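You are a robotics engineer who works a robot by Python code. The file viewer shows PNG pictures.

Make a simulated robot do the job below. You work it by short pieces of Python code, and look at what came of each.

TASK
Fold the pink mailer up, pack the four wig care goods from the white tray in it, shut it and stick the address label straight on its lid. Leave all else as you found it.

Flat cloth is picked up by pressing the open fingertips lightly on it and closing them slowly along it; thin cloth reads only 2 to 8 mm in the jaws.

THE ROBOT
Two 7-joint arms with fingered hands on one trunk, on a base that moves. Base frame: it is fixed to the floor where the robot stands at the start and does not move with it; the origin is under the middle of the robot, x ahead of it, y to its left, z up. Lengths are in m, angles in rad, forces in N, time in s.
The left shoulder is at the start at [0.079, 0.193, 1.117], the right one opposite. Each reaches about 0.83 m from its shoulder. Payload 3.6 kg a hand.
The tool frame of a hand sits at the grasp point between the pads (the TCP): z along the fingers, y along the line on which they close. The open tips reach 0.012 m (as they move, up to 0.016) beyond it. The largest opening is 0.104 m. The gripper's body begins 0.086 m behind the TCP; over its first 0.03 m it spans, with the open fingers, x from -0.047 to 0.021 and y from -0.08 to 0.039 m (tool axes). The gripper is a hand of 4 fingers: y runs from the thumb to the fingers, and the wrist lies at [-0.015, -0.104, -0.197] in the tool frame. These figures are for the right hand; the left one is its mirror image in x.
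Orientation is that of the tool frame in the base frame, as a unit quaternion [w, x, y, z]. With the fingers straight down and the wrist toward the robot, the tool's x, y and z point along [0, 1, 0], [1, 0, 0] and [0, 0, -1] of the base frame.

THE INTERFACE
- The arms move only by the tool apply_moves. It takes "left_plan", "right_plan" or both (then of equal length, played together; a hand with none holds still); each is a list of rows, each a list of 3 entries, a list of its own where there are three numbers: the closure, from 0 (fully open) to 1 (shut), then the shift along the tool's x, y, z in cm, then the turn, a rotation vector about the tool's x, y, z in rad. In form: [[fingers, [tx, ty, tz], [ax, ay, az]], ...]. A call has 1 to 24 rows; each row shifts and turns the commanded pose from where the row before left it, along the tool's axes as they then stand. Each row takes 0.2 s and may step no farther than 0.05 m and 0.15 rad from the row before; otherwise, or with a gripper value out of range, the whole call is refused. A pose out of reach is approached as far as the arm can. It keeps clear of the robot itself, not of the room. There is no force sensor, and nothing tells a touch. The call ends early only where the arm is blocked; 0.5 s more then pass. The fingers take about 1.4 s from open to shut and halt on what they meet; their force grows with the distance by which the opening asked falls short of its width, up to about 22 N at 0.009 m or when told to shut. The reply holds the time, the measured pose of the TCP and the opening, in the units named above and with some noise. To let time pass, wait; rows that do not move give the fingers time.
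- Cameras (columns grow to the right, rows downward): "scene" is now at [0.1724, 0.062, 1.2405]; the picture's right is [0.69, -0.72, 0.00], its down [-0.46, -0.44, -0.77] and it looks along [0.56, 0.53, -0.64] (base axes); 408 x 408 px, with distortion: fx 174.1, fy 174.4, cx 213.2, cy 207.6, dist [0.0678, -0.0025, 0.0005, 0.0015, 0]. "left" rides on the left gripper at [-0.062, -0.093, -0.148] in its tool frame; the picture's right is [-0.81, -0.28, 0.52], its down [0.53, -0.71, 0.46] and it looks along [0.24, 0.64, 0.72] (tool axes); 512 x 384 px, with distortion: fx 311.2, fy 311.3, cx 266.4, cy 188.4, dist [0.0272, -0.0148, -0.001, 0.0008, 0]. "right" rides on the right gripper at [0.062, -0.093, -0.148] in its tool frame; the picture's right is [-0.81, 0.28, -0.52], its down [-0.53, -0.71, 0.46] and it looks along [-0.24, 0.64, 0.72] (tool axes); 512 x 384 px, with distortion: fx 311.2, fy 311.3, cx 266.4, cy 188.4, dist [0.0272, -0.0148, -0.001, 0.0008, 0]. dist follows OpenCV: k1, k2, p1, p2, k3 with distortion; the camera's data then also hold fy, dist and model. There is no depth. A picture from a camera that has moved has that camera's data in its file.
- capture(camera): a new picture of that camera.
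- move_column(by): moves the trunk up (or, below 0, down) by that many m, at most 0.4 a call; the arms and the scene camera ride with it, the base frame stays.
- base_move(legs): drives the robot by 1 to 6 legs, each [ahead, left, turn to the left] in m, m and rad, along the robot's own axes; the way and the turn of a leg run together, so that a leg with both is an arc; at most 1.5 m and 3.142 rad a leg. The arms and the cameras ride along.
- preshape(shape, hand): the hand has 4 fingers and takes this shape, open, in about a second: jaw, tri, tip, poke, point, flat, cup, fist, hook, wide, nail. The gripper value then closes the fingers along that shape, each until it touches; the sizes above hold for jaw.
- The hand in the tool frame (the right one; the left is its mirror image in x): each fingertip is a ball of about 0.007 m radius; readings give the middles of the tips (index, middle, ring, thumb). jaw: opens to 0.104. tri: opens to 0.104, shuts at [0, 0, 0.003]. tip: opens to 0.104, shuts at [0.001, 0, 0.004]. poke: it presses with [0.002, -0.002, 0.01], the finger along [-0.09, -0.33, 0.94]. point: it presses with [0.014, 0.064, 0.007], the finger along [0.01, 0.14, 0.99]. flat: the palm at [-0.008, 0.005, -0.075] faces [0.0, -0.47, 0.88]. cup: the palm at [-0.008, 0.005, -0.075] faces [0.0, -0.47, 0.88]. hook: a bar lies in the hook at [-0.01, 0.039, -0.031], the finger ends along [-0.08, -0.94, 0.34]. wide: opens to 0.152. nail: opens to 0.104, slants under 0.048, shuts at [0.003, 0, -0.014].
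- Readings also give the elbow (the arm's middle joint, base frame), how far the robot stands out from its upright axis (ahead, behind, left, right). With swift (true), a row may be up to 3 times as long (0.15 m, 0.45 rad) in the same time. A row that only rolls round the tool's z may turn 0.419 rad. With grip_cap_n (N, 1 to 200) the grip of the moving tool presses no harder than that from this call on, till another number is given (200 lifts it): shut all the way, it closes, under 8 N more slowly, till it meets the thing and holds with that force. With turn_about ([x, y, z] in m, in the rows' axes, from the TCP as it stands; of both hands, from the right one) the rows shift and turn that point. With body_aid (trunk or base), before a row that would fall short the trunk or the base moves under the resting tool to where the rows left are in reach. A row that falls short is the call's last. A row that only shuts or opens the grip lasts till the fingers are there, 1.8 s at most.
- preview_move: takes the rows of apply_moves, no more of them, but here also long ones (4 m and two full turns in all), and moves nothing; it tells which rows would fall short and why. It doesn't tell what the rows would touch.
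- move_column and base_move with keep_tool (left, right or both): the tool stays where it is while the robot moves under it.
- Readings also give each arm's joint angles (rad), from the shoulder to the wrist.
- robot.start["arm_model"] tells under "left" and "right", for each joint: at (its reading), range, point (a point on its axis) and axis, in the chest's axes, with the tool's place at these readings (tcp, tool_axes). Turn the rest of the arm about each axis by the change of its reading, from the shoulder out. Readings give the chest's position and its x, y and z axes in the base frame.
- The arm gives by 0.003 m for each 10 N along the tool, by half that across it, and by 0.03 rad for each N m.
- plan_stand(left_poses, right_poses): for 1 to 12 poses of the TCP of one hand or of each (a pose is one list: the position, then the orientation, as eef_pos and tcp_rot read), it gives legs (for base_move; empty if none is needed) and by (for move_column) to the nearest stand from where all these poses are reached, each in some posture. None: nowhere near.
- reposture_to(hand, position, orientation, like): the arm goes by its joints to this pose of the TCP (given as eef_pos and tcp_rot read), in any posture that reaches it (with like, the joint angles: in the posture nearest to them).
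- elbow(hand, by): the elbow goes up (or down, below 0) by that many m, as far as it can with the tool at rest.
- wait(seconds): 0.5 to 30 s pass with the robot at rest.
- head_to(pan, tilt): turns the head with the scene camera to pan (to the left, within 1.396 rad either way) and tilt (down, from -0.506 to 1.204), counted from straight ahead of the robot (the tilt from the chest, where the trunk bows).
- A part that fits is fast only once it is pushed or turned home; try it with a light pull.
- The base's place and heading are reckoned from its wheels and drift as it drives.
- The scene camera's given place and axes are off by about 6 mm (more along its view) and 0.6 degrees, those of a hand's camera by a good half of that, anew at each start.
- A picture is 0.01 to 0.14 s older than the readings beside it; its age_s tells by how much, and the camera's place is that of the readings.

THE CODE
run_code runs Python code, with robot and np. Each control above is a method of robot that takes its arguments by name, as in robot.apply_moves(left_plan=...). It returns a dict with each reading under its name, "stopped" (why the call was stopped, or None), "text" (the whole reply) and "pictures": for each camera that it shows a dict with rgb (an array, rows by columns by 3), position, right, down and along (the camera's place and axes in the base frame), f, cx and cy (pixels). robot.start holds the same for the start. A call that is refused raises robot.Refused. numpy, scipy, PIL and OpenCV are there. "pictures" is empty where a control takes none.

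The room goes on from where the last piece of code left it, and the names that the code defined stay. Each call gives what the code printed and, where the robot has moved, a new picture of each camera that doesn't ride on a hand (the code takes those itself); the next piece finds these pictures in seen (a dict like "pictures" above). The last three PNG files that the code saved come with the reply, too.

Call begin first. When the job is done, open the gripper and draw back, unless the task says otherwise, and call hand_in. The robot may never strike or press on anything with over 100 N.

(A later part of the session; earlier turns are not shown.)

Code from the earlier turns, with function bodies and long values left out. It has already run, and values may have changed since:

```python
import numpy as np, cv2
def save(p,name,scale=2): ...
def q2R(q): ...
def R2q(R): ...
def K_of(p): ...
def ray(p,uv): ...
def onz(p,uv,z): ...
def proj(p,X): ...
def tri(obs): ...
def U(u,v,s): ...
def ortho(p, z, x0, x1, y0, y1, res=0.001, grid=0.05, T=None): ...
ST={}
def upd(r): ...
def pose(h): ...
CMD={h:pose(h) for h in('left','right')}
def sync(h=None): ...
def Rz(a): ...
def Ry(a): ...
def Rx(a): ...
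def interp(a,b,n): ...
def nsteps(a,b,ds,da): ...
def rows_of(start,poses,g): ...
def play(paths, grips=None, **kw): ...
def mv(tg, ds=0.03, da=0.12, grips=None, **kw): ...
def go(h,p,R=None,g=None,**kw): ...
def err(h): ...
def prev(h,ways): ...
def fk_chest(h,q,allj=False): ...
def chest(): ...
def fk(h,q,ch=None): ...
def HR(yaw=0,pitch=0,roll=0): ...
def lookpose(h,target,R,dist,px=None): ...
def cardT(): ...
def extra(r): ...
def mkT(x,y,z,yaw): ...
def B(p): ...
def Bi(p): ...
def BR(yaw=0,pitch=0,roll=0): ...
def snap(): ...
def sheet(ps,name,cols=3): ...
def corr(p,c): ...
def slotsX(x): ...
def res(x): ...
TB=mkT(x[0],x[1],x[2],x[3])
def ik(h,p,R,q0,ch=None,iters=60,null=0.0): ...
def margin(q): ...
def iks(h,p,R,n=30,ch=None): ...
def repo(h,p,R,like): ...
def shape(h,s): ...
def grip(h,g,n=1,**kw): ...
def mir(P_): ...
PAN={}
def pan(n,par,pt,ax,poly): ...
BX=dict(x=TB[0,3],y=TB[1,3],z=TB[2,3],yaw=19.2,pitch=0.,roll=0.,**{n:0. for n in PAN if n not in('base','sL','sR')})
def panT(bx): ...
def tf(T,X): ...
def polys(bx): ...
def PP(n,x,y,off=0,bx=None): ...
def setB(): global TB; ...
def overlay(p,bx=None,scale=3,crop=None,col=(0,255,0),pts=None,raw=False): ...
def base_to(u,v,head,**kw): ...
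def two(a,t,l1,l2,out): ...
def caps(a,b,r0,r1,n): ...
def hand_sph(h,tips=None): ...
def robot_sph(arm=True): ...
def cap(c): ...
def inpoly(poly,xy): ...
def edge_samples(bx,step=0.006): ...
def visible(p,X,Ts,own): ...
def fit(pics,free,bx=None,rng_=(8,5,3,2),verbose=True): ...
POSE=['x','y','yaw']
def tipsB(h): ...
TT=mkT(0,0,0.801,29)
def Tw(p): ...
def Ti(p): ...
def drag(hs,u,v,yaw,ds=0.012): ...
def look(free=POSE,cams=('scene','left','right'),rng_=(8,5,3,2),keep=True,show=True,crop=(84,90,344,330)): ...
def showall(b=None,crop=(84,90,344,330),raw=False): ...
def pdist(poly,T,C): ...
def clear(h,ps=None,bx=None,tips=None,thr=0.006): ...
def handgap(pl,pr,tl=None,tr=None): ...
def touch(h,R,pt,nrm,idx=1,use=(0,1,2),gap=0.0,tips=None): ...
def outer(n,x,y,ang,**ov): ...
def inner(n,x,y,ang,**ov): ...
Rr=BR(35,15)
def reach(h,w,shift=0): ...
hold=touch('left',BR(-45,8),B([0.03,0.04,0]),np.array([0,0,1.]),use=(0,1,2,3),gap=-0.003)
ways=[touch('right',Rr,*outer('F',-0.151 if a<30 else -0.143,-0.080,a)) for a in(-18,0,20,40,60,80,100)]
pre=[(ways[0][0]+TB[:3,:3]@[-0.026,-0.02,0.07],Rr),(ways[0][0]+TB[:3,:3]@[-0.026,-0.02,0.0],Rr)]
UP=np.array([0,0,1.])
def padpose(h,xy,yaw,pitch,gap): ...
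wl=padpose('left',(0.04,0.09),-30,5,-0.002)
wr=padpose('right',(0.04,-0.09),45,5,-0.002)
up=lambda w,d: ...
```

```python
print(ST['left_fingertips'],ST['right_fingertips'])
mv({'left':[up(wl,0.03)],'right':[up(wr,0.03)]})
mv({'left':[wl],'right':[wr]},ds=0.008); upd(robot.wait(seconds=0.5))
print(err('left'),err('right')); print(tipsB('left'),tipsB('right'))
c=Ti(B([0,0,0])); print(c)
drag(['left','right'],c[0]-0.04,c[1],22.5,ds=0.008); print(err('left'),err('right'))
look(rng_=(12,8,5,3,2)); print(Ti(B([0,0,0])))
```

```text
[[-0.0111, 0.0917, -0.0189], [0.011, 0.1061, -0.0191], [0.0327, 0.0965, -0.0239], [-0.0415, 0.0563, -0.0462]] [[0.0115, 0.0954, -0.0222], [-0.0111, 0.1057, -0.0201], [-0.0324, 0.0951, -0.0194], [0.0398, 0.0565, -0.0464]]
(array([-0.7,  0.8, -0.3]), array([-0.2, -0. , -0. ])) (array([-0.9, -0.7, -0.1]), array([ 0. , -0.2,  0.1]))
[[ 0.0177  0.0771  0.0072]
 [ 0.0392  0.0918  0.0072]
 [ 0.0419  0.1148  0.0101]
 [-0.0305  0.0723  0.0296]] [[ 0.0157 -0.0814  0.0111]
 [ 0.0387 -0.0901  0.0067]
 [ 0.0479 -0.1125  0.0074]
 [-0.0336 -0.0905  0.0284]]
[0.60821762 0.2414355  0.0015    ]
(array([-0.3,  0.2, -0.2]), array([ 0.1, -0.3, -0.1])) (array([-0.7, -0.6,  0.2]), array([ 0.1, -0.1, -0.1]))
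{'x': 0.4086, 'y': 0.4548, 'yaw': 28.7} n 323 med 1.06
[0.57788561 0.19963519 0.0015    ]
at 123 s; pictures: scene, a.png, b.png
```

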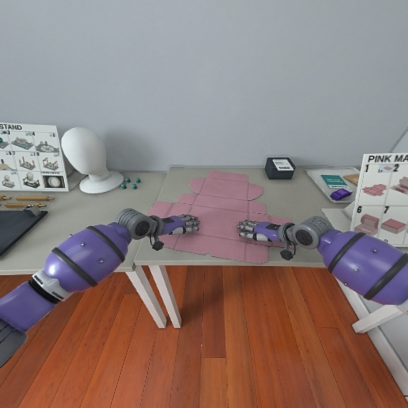

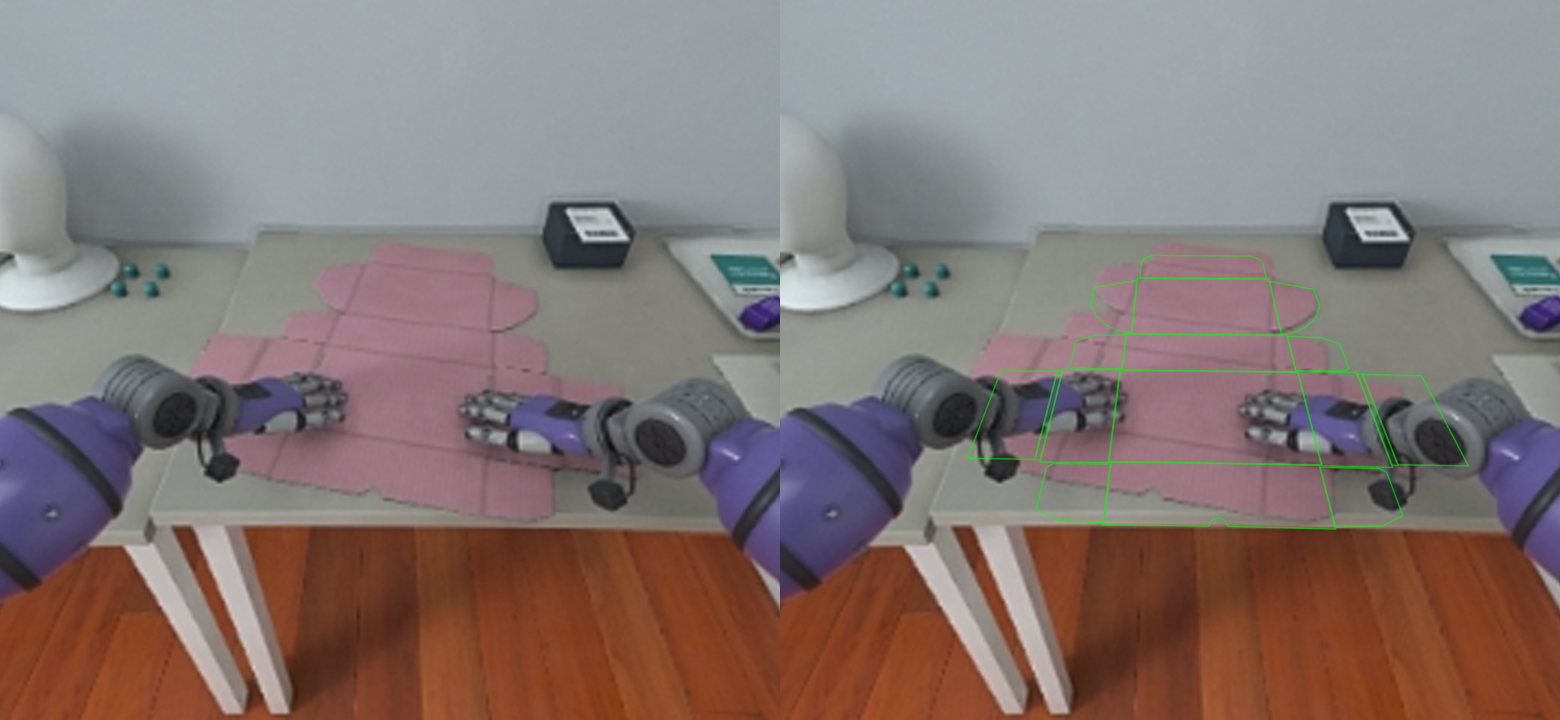

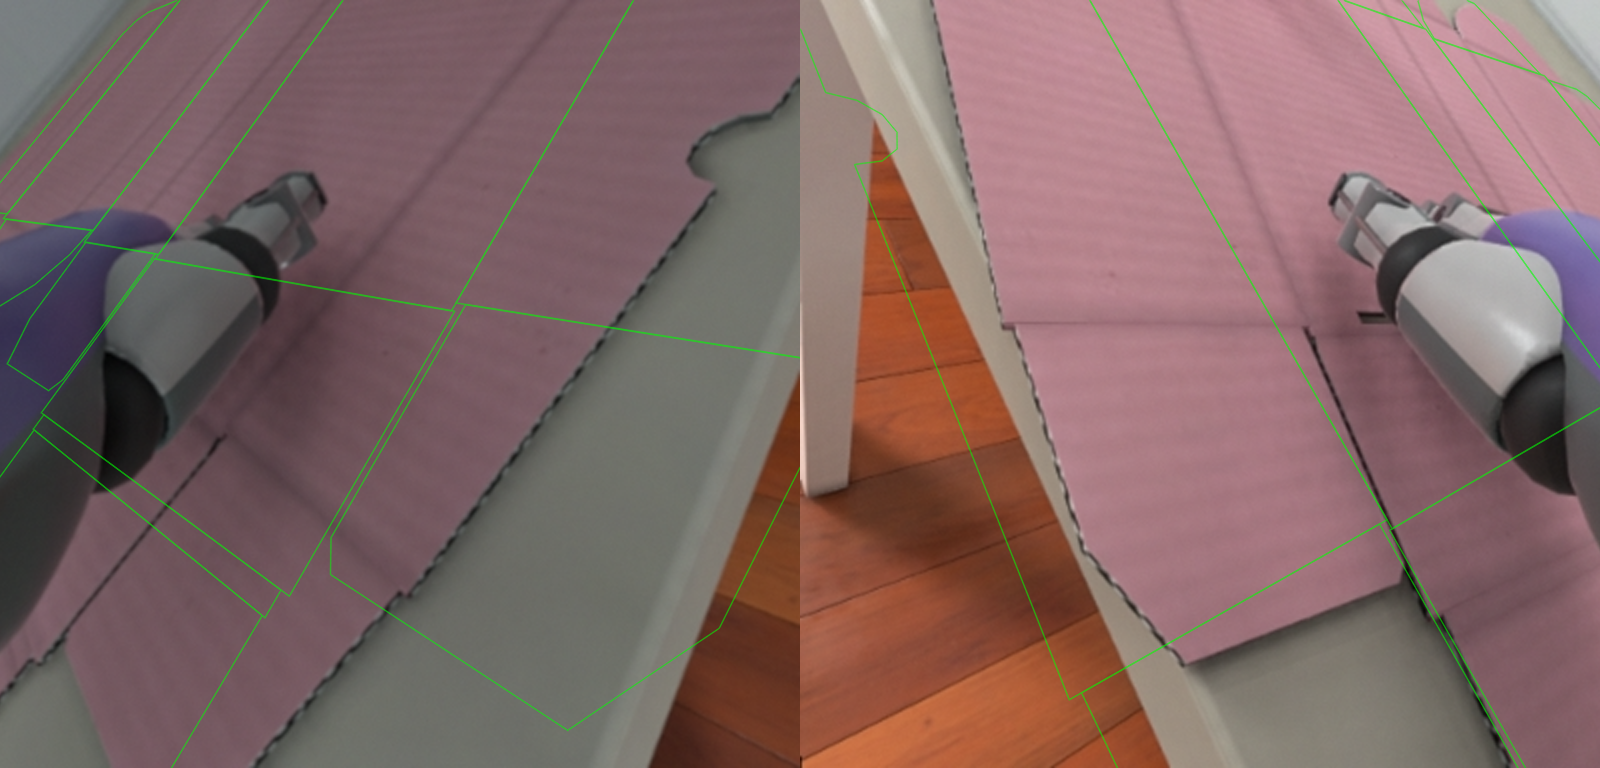

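```python
BX.update(x=0.4149,y=0.506,yaw=19.5); setB()
for i in range(4):
    mv({h:[up(CMD[h],-0.002)] for h in CMD},ds=0.008); upd(robot.wait(seconds=0.5))
    print(err('left')[0],err('right')[0],tipsB('left')[:3,2],tipsB('right')[:3,2])
    if err('left')[0][2]>1.5 and err('right')[0][2]>1.5: break
print(ST['left_fingertips'],ST['right_fingertips'])
mv({h:[(CMD[h][0]-TT[:3,0]*0.02,None)] for h in CMD},ds=0.005)
print(err('left')[0],err('right')[0])
look(rng_=(8,5,3,2)); print(Ti(B([0,0,0])))
```

```text
[-1.6  0.   1.8] [-1.5  0.   0.5] [0.0079 0.0073 0.0112] [0.01   0.0055 0.0084]
[-1.7  1.6  0.4] [ 0.1 -0.4  0. ] [0.007  0.0047 0.0079] [0.0077 0.005  0.0061]
[-0.6 -0.6  2.2] [-0.6  0.5  1.5] [0.0081 0.0053 0.0082] [0.008  0.0053 0.0065]
[-0.7  1.   3.5] [0.2 0.4 3.3] [0.0076 0.0067 0.0078] [0.0084 0.0051 0.0069]
[[-0.0121, 0.0963, -0.0239], [0.0101, 0.1072, -0.0217], [0.0327, 0.0965, -0.0239], [-0.0403, 0.057, -0.0467]] [[0.0114, 0.0961, -0.0254], [-0.0104, 0.1066, -0.0209], [-0.0334, 0.0975, -0.0236], [0.0398, 0.0565, -0.0464]]
[ 1.8 -0.3  3. ] [1.7 0.3 3.3]
{'x': 0.412, 'y': 0.5056, 'yaw': 19.2} n 501 med 0.37
[0.60548139 0.24250057 0.0015    ]
at 130 s; pictures: scene, a.png, b.png
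```

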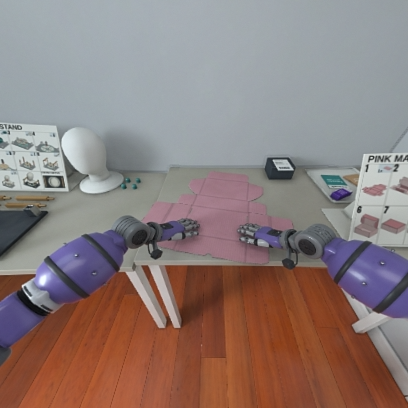

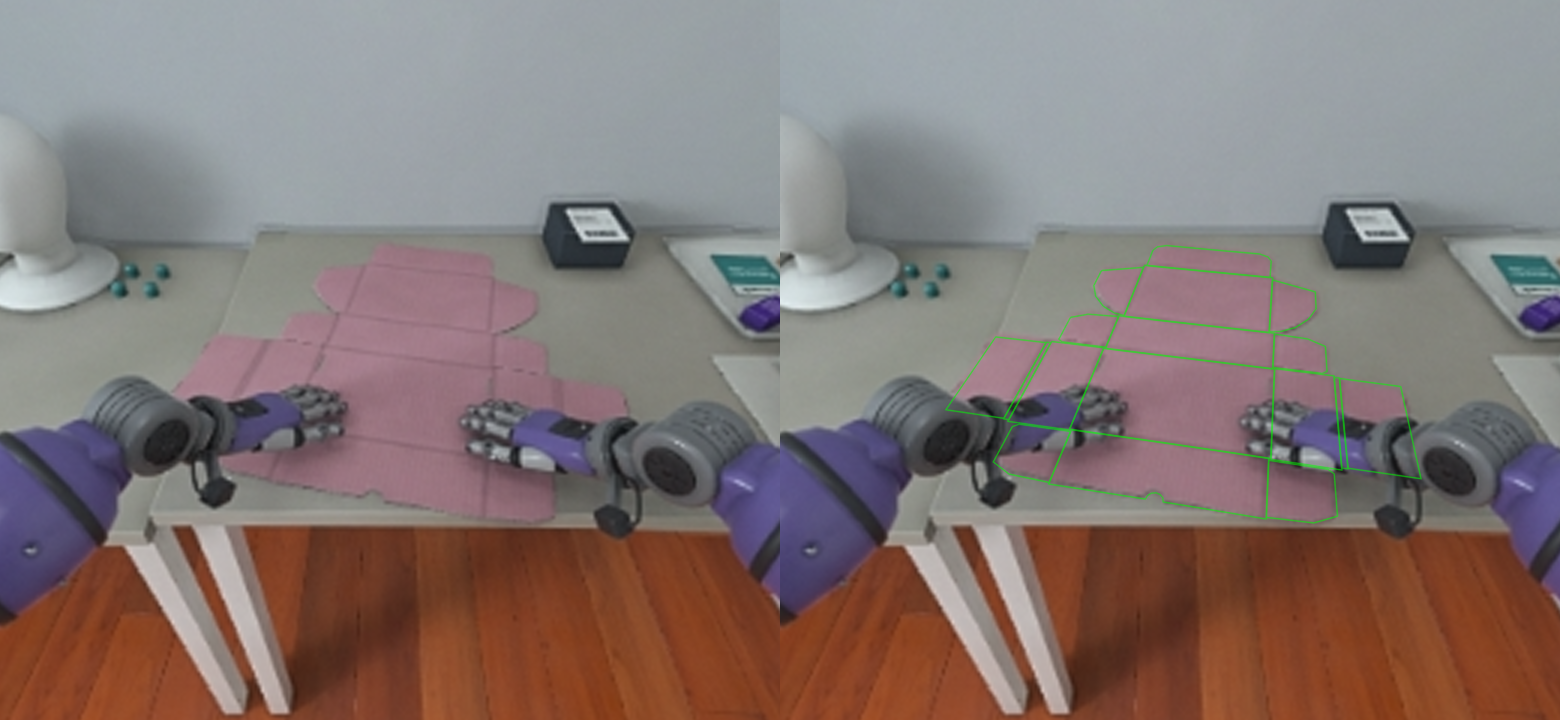

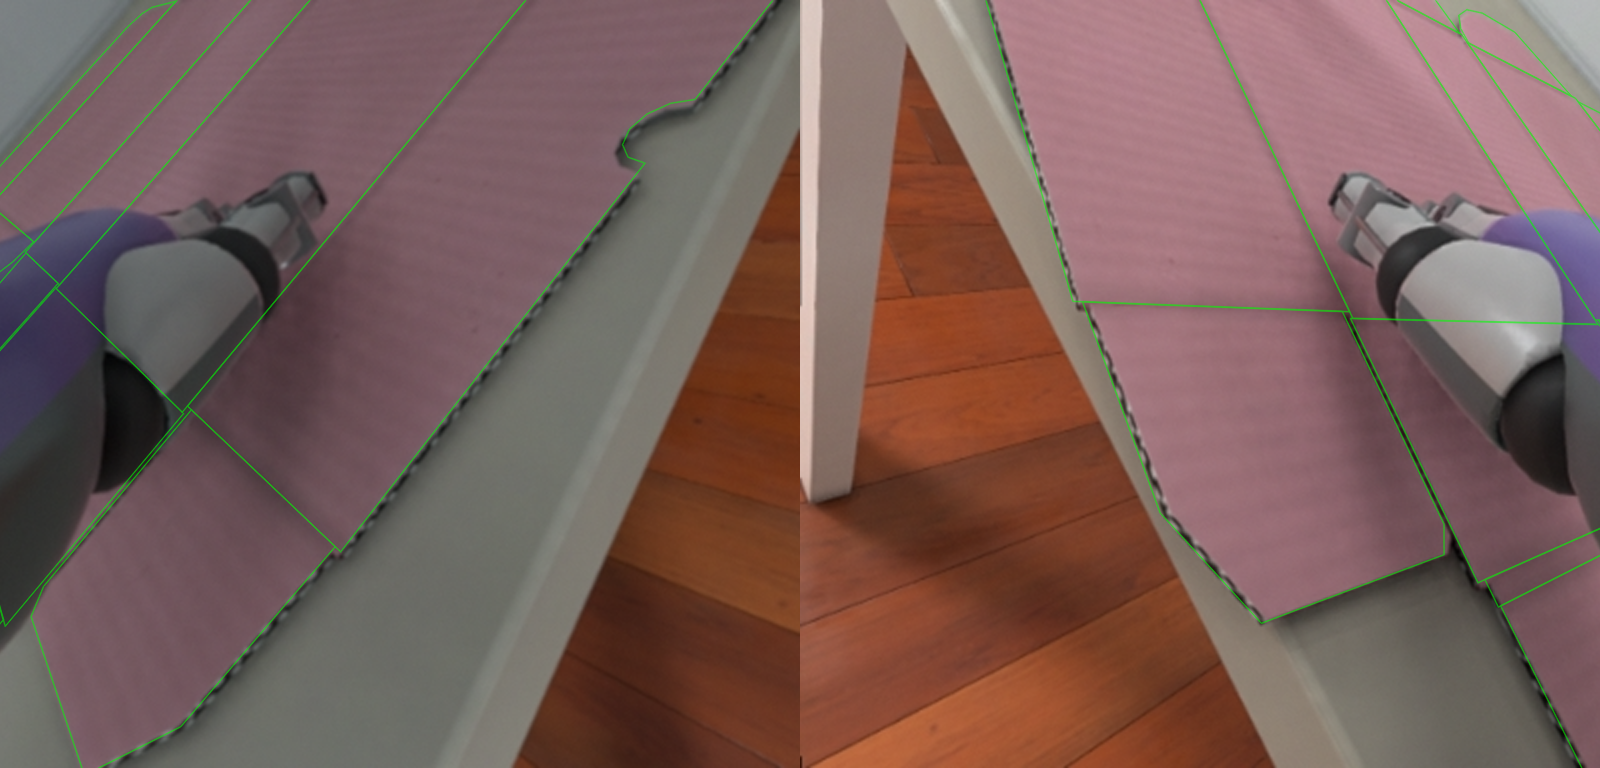

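```python
mv({h:[up(CMD[h],0.08)] for h in CMD})
shape('left','point'); shape('right','point')
base_to(0.0,0.25,29)
look(show=False); print(ST['left_fingertips'],ST['right_fingertips'])
def tippose(h,R,c,idx=0): return (np.array(c)-R@np.array(ST[h+'_fingertips'][idx]),R)
Rl=Rz(29)@HR(-25,-5); Rr=Rz(29)@HR(30,-5)
wl=tippose('left',Rl,B([0.092,0.245,0.0035])); wr=tippose('right',Rr,B([0.092,-0.245,0.0035]))
T1=mkT(*Tw([0.485,0.235,0])[:2],BX['z'],29.3)
el=tippose('left',Rl,tf(T1,[0.0805,0.245,0.0035])); er=tippose('right',Rr,tf(T1,[0.0805,-0.245,0.0035]))
print([reach('left',w) for w in(wl,el)],[reach('right',w) for w in(wr,er)],clear('left',wl,thr=0.015),clear('right',wr,thr=0.03),clear('right',er,thr=0.03))
print(prev('left',[up(wl,0.03),wl,el]),prev('right',[up(wr,0.03),wr,er]))
```

```text
None [] [-0.00425874  0.24932514  0.        ] 29.621918008263563
{'x': 0.413, 'y': 0.5062, 'yaw': 19.1} n 508 med 0.25
[[-0.0135, 0.0632, -0.0002], [0.0093, -0.0075, -0.0575], [0.0252, -0.0087, -0.0632], [-0.0166, 0.0296, -0.0265]] [[0.0142, 0.063, 0.0001], [-0.0098, -0.0071, -0.0579], [-0.0254, -0.0101, -0.0635], [0.0176, 0.0303, -0.0269]]
[0.591, 0.434] [0.531, 0.453] {'iL': ('f0', 10), 'table': ('f0', -2)} {'sR': ('f0', 29), 'iR': ('f0', 10), 'table': ('f0', -2)} {'iR': ('f0', -4), 'table': ('f0', -2)}
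every row is in reach
left fingertips at the last pose, as now bent (base frame): [[0.26, 0.693, 0.806], [0.194, 0.712, 0.87], [0.191, 0.727, 0.874], [0.23, 0.688, 0.836]] every row is in reach
right fingertips at the last pose, as now bent (base frame): [[0.501, 0.266, 0.807], [0.489, 0.199, 0.871], [0.5, 0.189, 0.876], [0.483, 0.243, 0.836]]
at 135 s; pictures: scene
```

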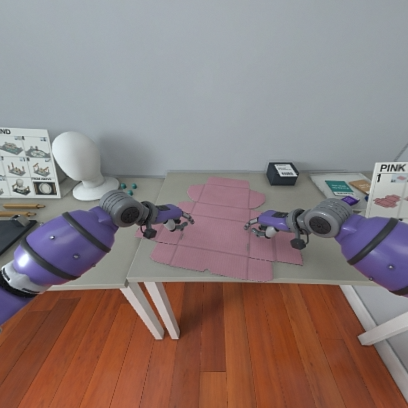

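```python
mv({'left':[up(wl,0.03)],'right':[up(wr,0.03)]})
mv({'left':[wl],'right':[wr]},ds=0.008); upd(robot.wait(seconds=0.5))
print(err('left')[0],err('right')[0],tipsB('left')[0],tipsB('right')[0])
mid=lambda a,b,t:(a[0]+(b[0]-a[0])*t,a[1])
mv({'left':[mid(wl,el,0.33)],'right':[mid(wr,er,0.33)]},ds=0.006)
print(err('left')[0],err('right')[0])
c=Ti(B([0,0,0])); c2=Tw([c[0]-0.033,c[1],0]); BX.update(x=c2[0],y=c2[1],yaw=22.5)
look(rng_=(8,5,3,2)); print(Ti(B([0,0,0])),tipsB('left')[0],tipsB('right')[0])
```

```text
[0.9 1.1 0.1] [ 1.6 -1.6  0.4] [0.0932 0.2458 0.0036] [ 0.0929 -0.2469  0.004 ]
[ 0.5  1.8 -1.2] [ 0.9 -0.3 -0.1]
{'x': 0.3852, 'y': 0.4882, 'yaw': 22.7} n 614 med 0.28
[0.57356283 0.24029477 0.0015    ] [0.0831 0.2437 0.0023] [ 0.0804 -0.2464  0.0037]
at 142 s; pictures: scene, a.png, b.png
```

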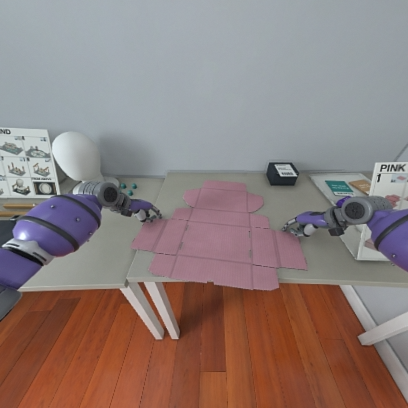

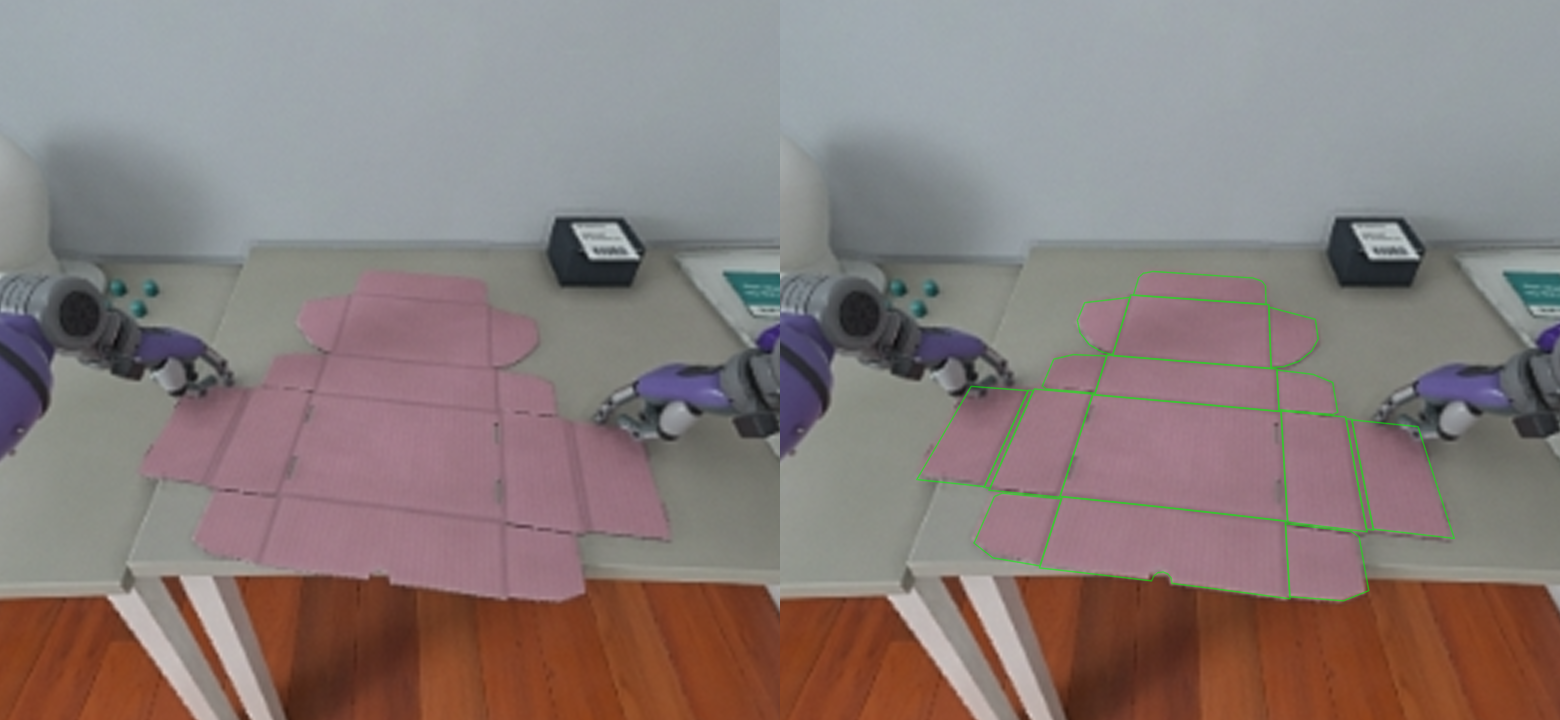

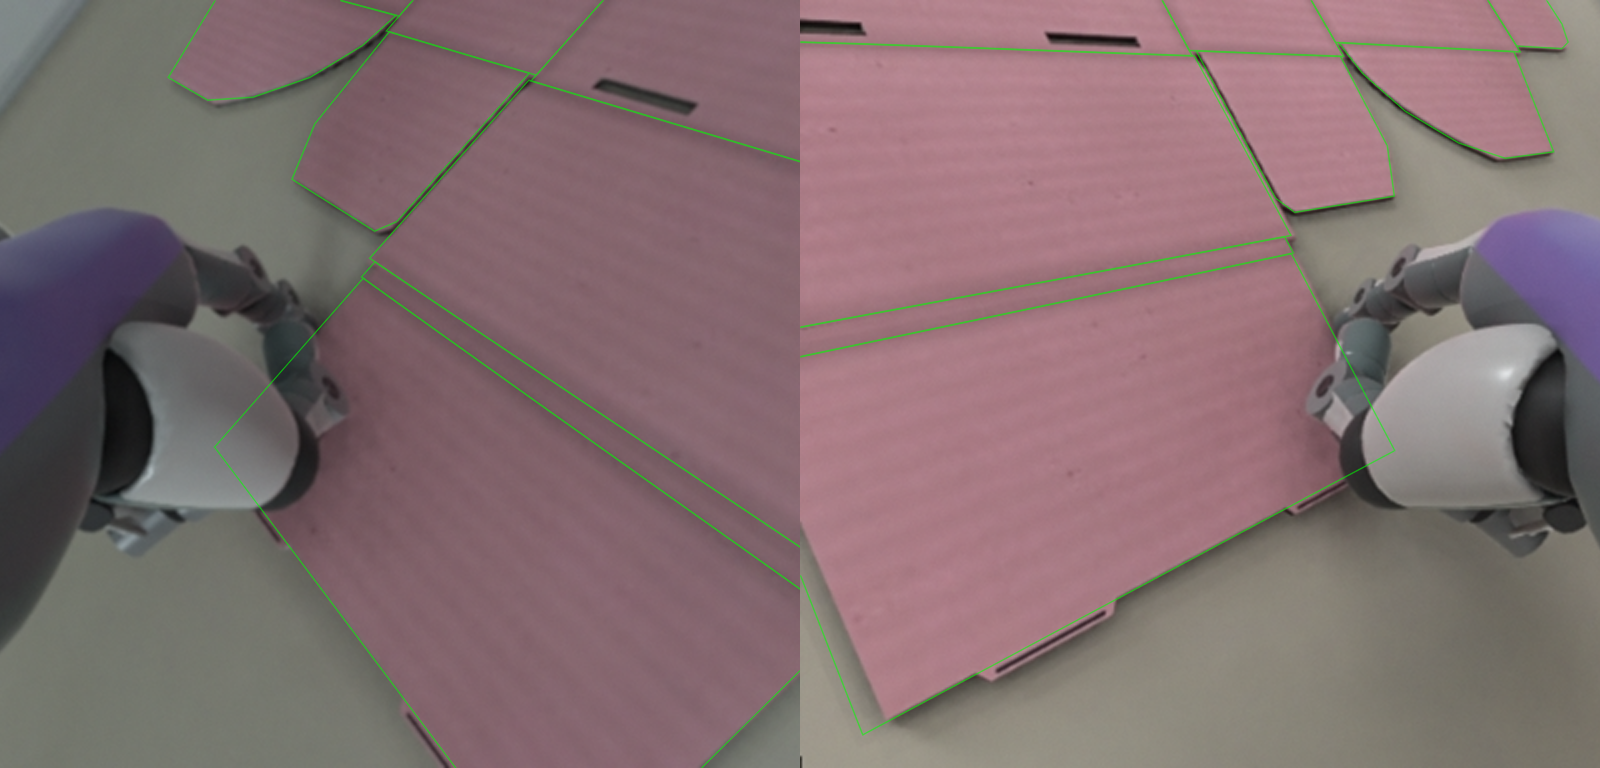

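```python
for s,n in((1,'L'),(-1,'R')): PAN['i'+n]['poly']=np.array([(-.076,.213*s,0),(.076,.213*s,0),(.072,.292*s,0),(-.072,.292*s,0)])
mv({'left':[el],'right':[er]},ds=0.006)
print(err('left')[0],err('right')[0])
BX.update(x=T1[0,3],y=T1[1,3],yaw=29.3)
mv({h:[(CMD[h][0]+TT[:3,0]*0.008,None),(CMD[h][0]+TT[:3,0]*0.008+[0,0,0.08],None)] for h in CMD},ds=0.015)
look(rng_=(8,5,3,2)); print(Ti(B([0,0,0])))
```

```text
[ 0.6 -0.8  0.1] [ 1.5 -0.1  1.3]
{'x': 0.3089, 'y': 0.4431, 'yaw': 29.8} n 696 med 0.36
[0.48493798 0.23776138 0.0015    ]
at 148 s; pictures: scene, a.png, b.png
```

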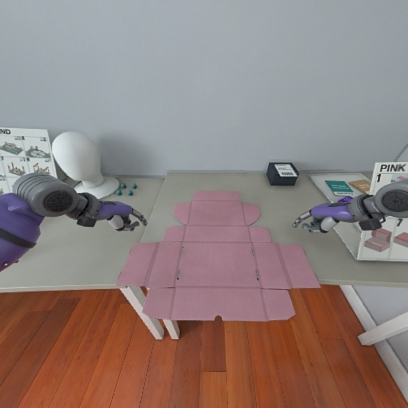

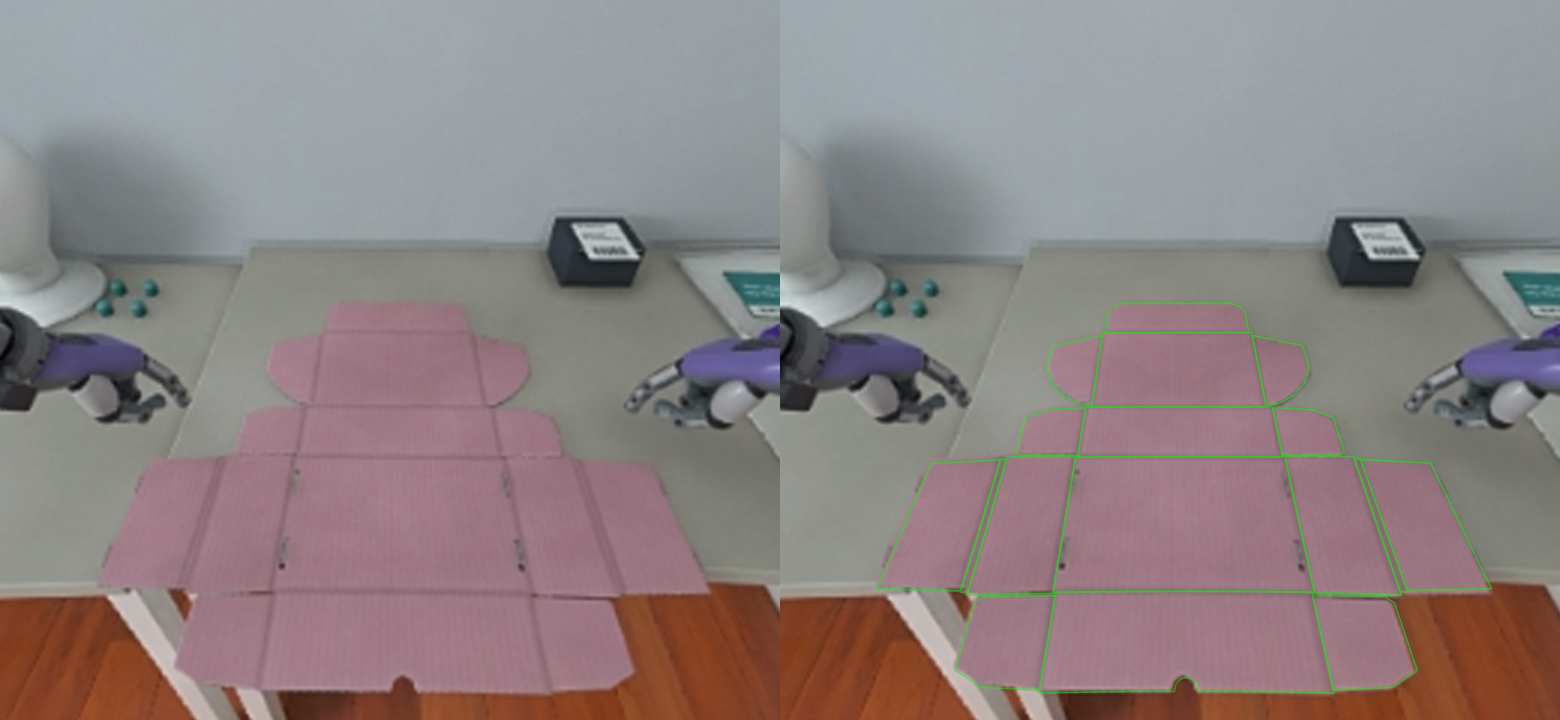

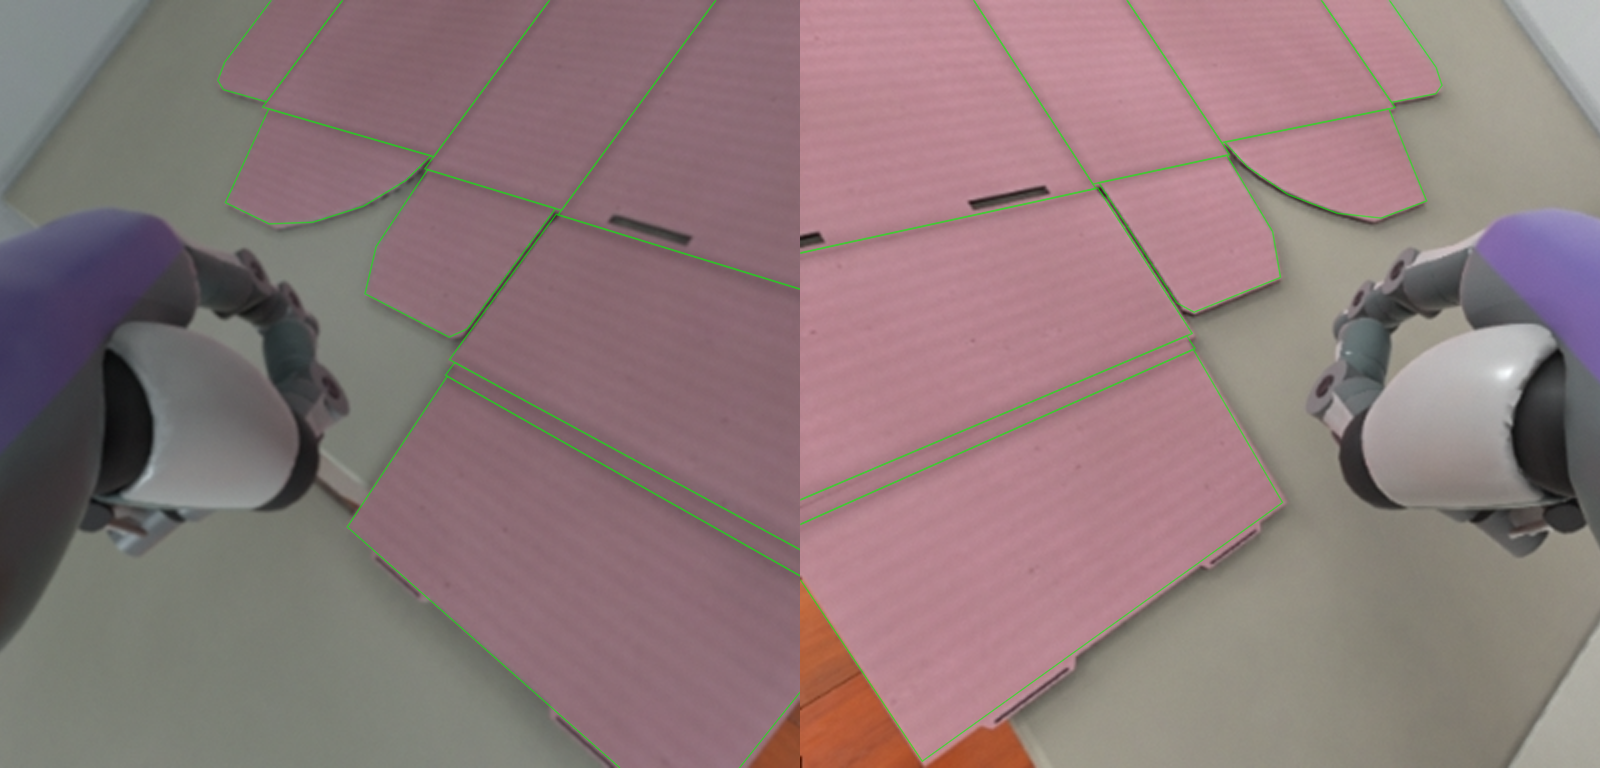

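```python
TT[2,3]=0.7998
base_to(-0.14,0.24,29)
shape('left','jaw'); shape('right','flat')
look(show=False)
hold=(B([0.025,0.04,0.008]),BR(-70,0))
Rr=BR(35,20)
ways=[touch('right',Rr,*outer('F',-0.140,-0.050,a)) for a in(-35,0,20,40,60,80,100)]
pre=[(ways[0][0]+TB[:3,:3]@[-0.055,-0.03,0.11],Rr),(ways[0][0]+TB[:3,:3]@[-0.055,-0.03,0.0],Rr)]
for w in pre+ways[:1]: print(clear('right',w,thr=0.03))
print(reach('left',hold),[reach('right',w) for w in pre+ways])
print(prev('right',pre+ways)); print(prev('left',[up(hold,0.03),hold]))
```

```text
None [] [-0.13787913  0.23969861  0.        ] 28.934368654106574
{'x': 0.308, 'y': 0.4407, 'yaw': 30.1} n 714 med 0.37
{}
{}
{'F': ('f2', 19), 'feR': ('palm', 21)}
0.588 [0.298, 0.39, 0.415, 0.367, 0.35, 0.339, 0.335, 0.339, 0.353]
every row is in reach
right fingertips at the last pose, as now bent (base frame): [[0.237, 0.356, 0.866], [0.262, 0.357, 0.865], [0.278, 0.339, 0.867], [0.189, 0.328, 0.874]]
every row is in reach
left fingertips at the last pose, as now bent (base frame): [[0.349, 0.446, 0.808], [0.361, 0.458, 0.807], [0.372, 0.47, 0.811], [0.263, 0.525, 0.809]]
at 153 s; pictures: scene
```

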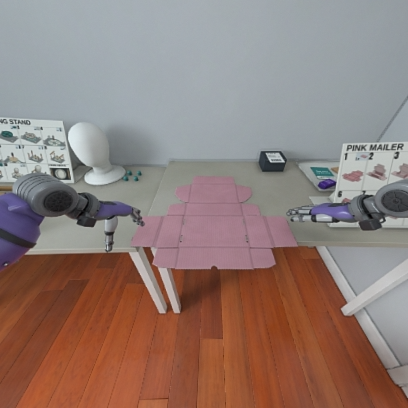

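```python
print(mv({'left':[up(hold,0.03)],'right':[pre[0]]}))
print(go('left',*hold,ds=0.008),err('left'))
print(mv({'right':[pre[1],ways[0]]},ds=0.02)); look(show=False)
print(mv({'right':ways[1:3]},ds=0.006),err('right'),err('left'))
BX['F']=20; look(POSE+['F','feR','feL']); print(tipsB('right'))
```

```text
True
True (array([0.2, 0.1, 2.5]), array([-0.6, -0.4, -0. ]))
True
{'x': 0.3085, 'y': 0.442, 'yaw': 29.8} n 380 med 0.26
True (array([-0.1,  0.1, -0.8]), array([-0.2,  0.1,  0.1])) (array([ 0.1, -0.7,  4.5]), array([-0.1, -0.6, -0. ]))
{'x': 0.3097, 'y': 0.4409, 'yaw': 29.9, 'F': 19.8, 'feR': -0.5, 'feL': 12.4} n 430 med 0.26
[[-0.1644 -0.0371  0.0088]
 [-0.1419 -0.0497  0.008 ]
 [-0.1385 -0.0736  0.0094]
 [-0.2182 -0.0406  0.0165]]
at 163 s; pictures: scene, a.png, b.png
```

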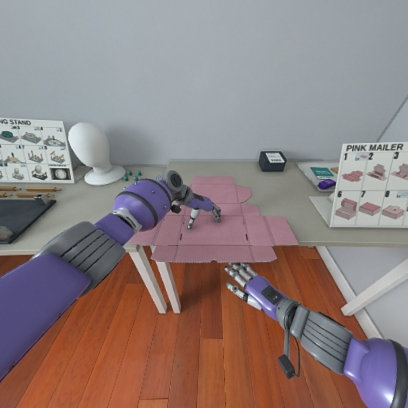

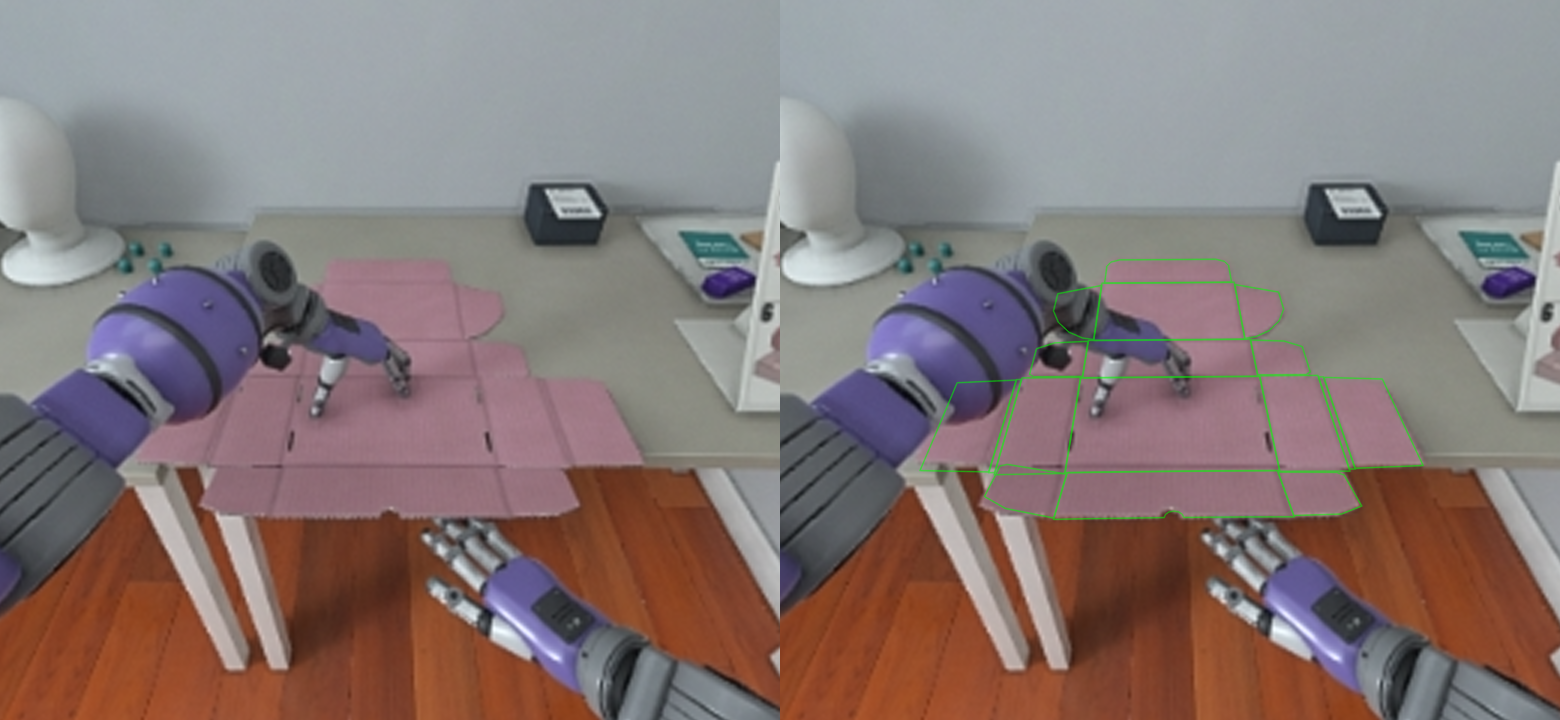

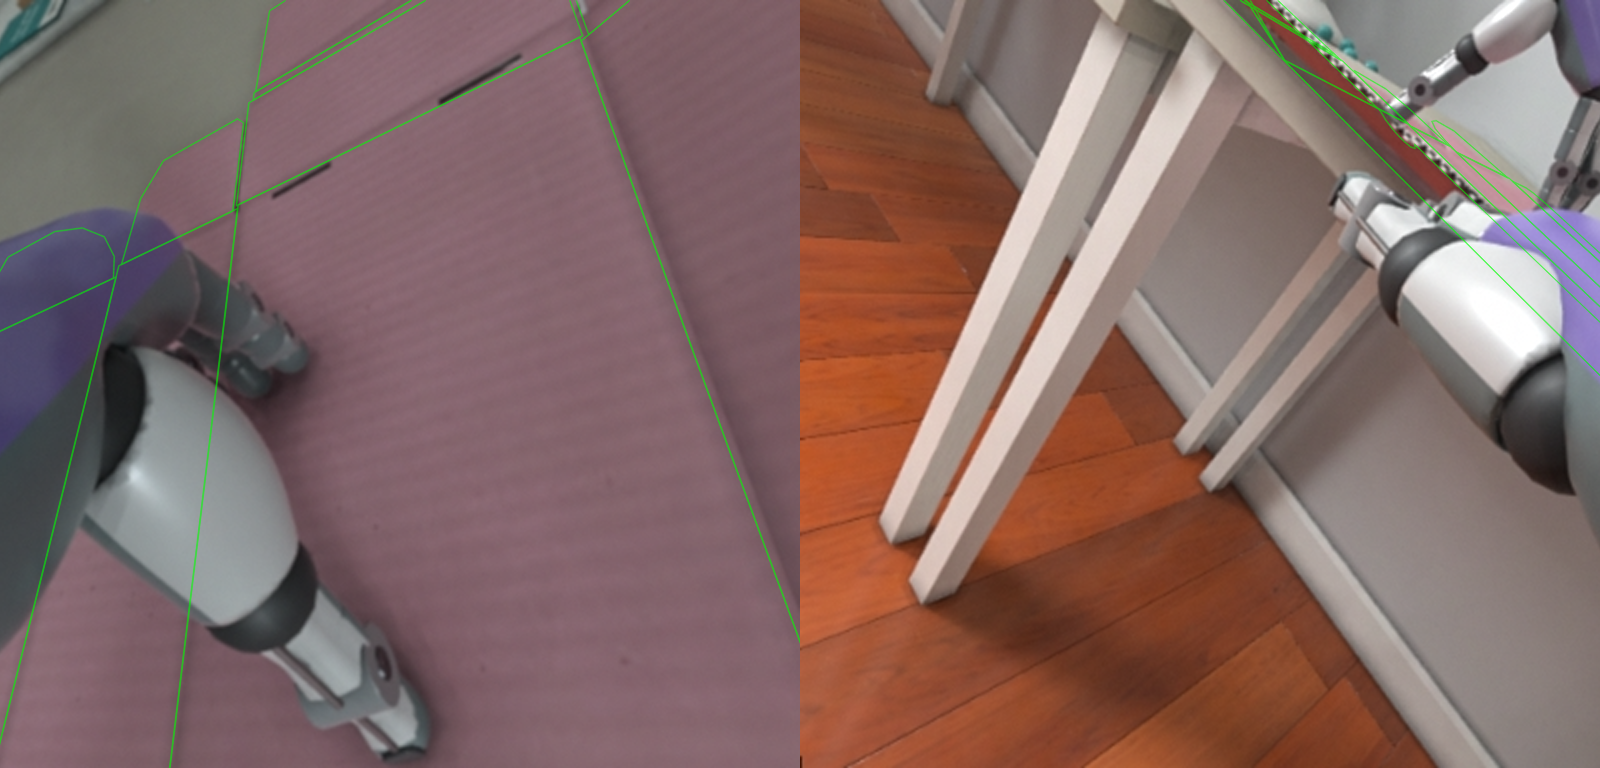

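```python
BX['feL']=0;BX['feR']=0
go('left',*up(CMD['left'],-0.002),ds=0.005)
print(mv({'right':ways[3:5]},ds=0.006),err('right'),err('left'))
BX['F']=60; look(POSE+['F','pitch','z'],keep=False,show=False)
print(mv({'right':ways[5:7]},ds=0.006),err('right'),err('left'))
BX['F']=100; b=look(POSE+['F','pitch','z'],keep=False); print(tipsB('right'))
```

```text
True (array([-1.2, -2.6, -2.3]), array([-0.2,  0.1, -0.1])) (array([ 1.8, -0.8,  8.8]), array([ 0.6, -0.2, -0.1]))
{'x': 0.3095, 'y': 0.4444, 'yaw': 29.9, 'F': 40.9, 'pitch': 1.6, 'z': 0.8119} n 490 med 0.5
True (array([-2.6, -1.1,  2.3]), array([-0. , -0.2,  0.2])) (array([ 1.1, -0.2,  6.5]), array([-0. , -0.8,  0.2]))
{'x': 0.3208, 'y': 0.4425, 'yaw': 35.0, 'F': 82.7, 'pitch': -0.4, 'z': 0.8022} n 503 med 0.22
[[-0.107  -0.0363  0.0656]
 [-0.0845 -0.0487  0.0649]
 [-0.0793 -0.0708  0.0686]
 [-0.1609 -0.04    0.0728]]
at 170 s; pictures: scene, a.png, b.png
```

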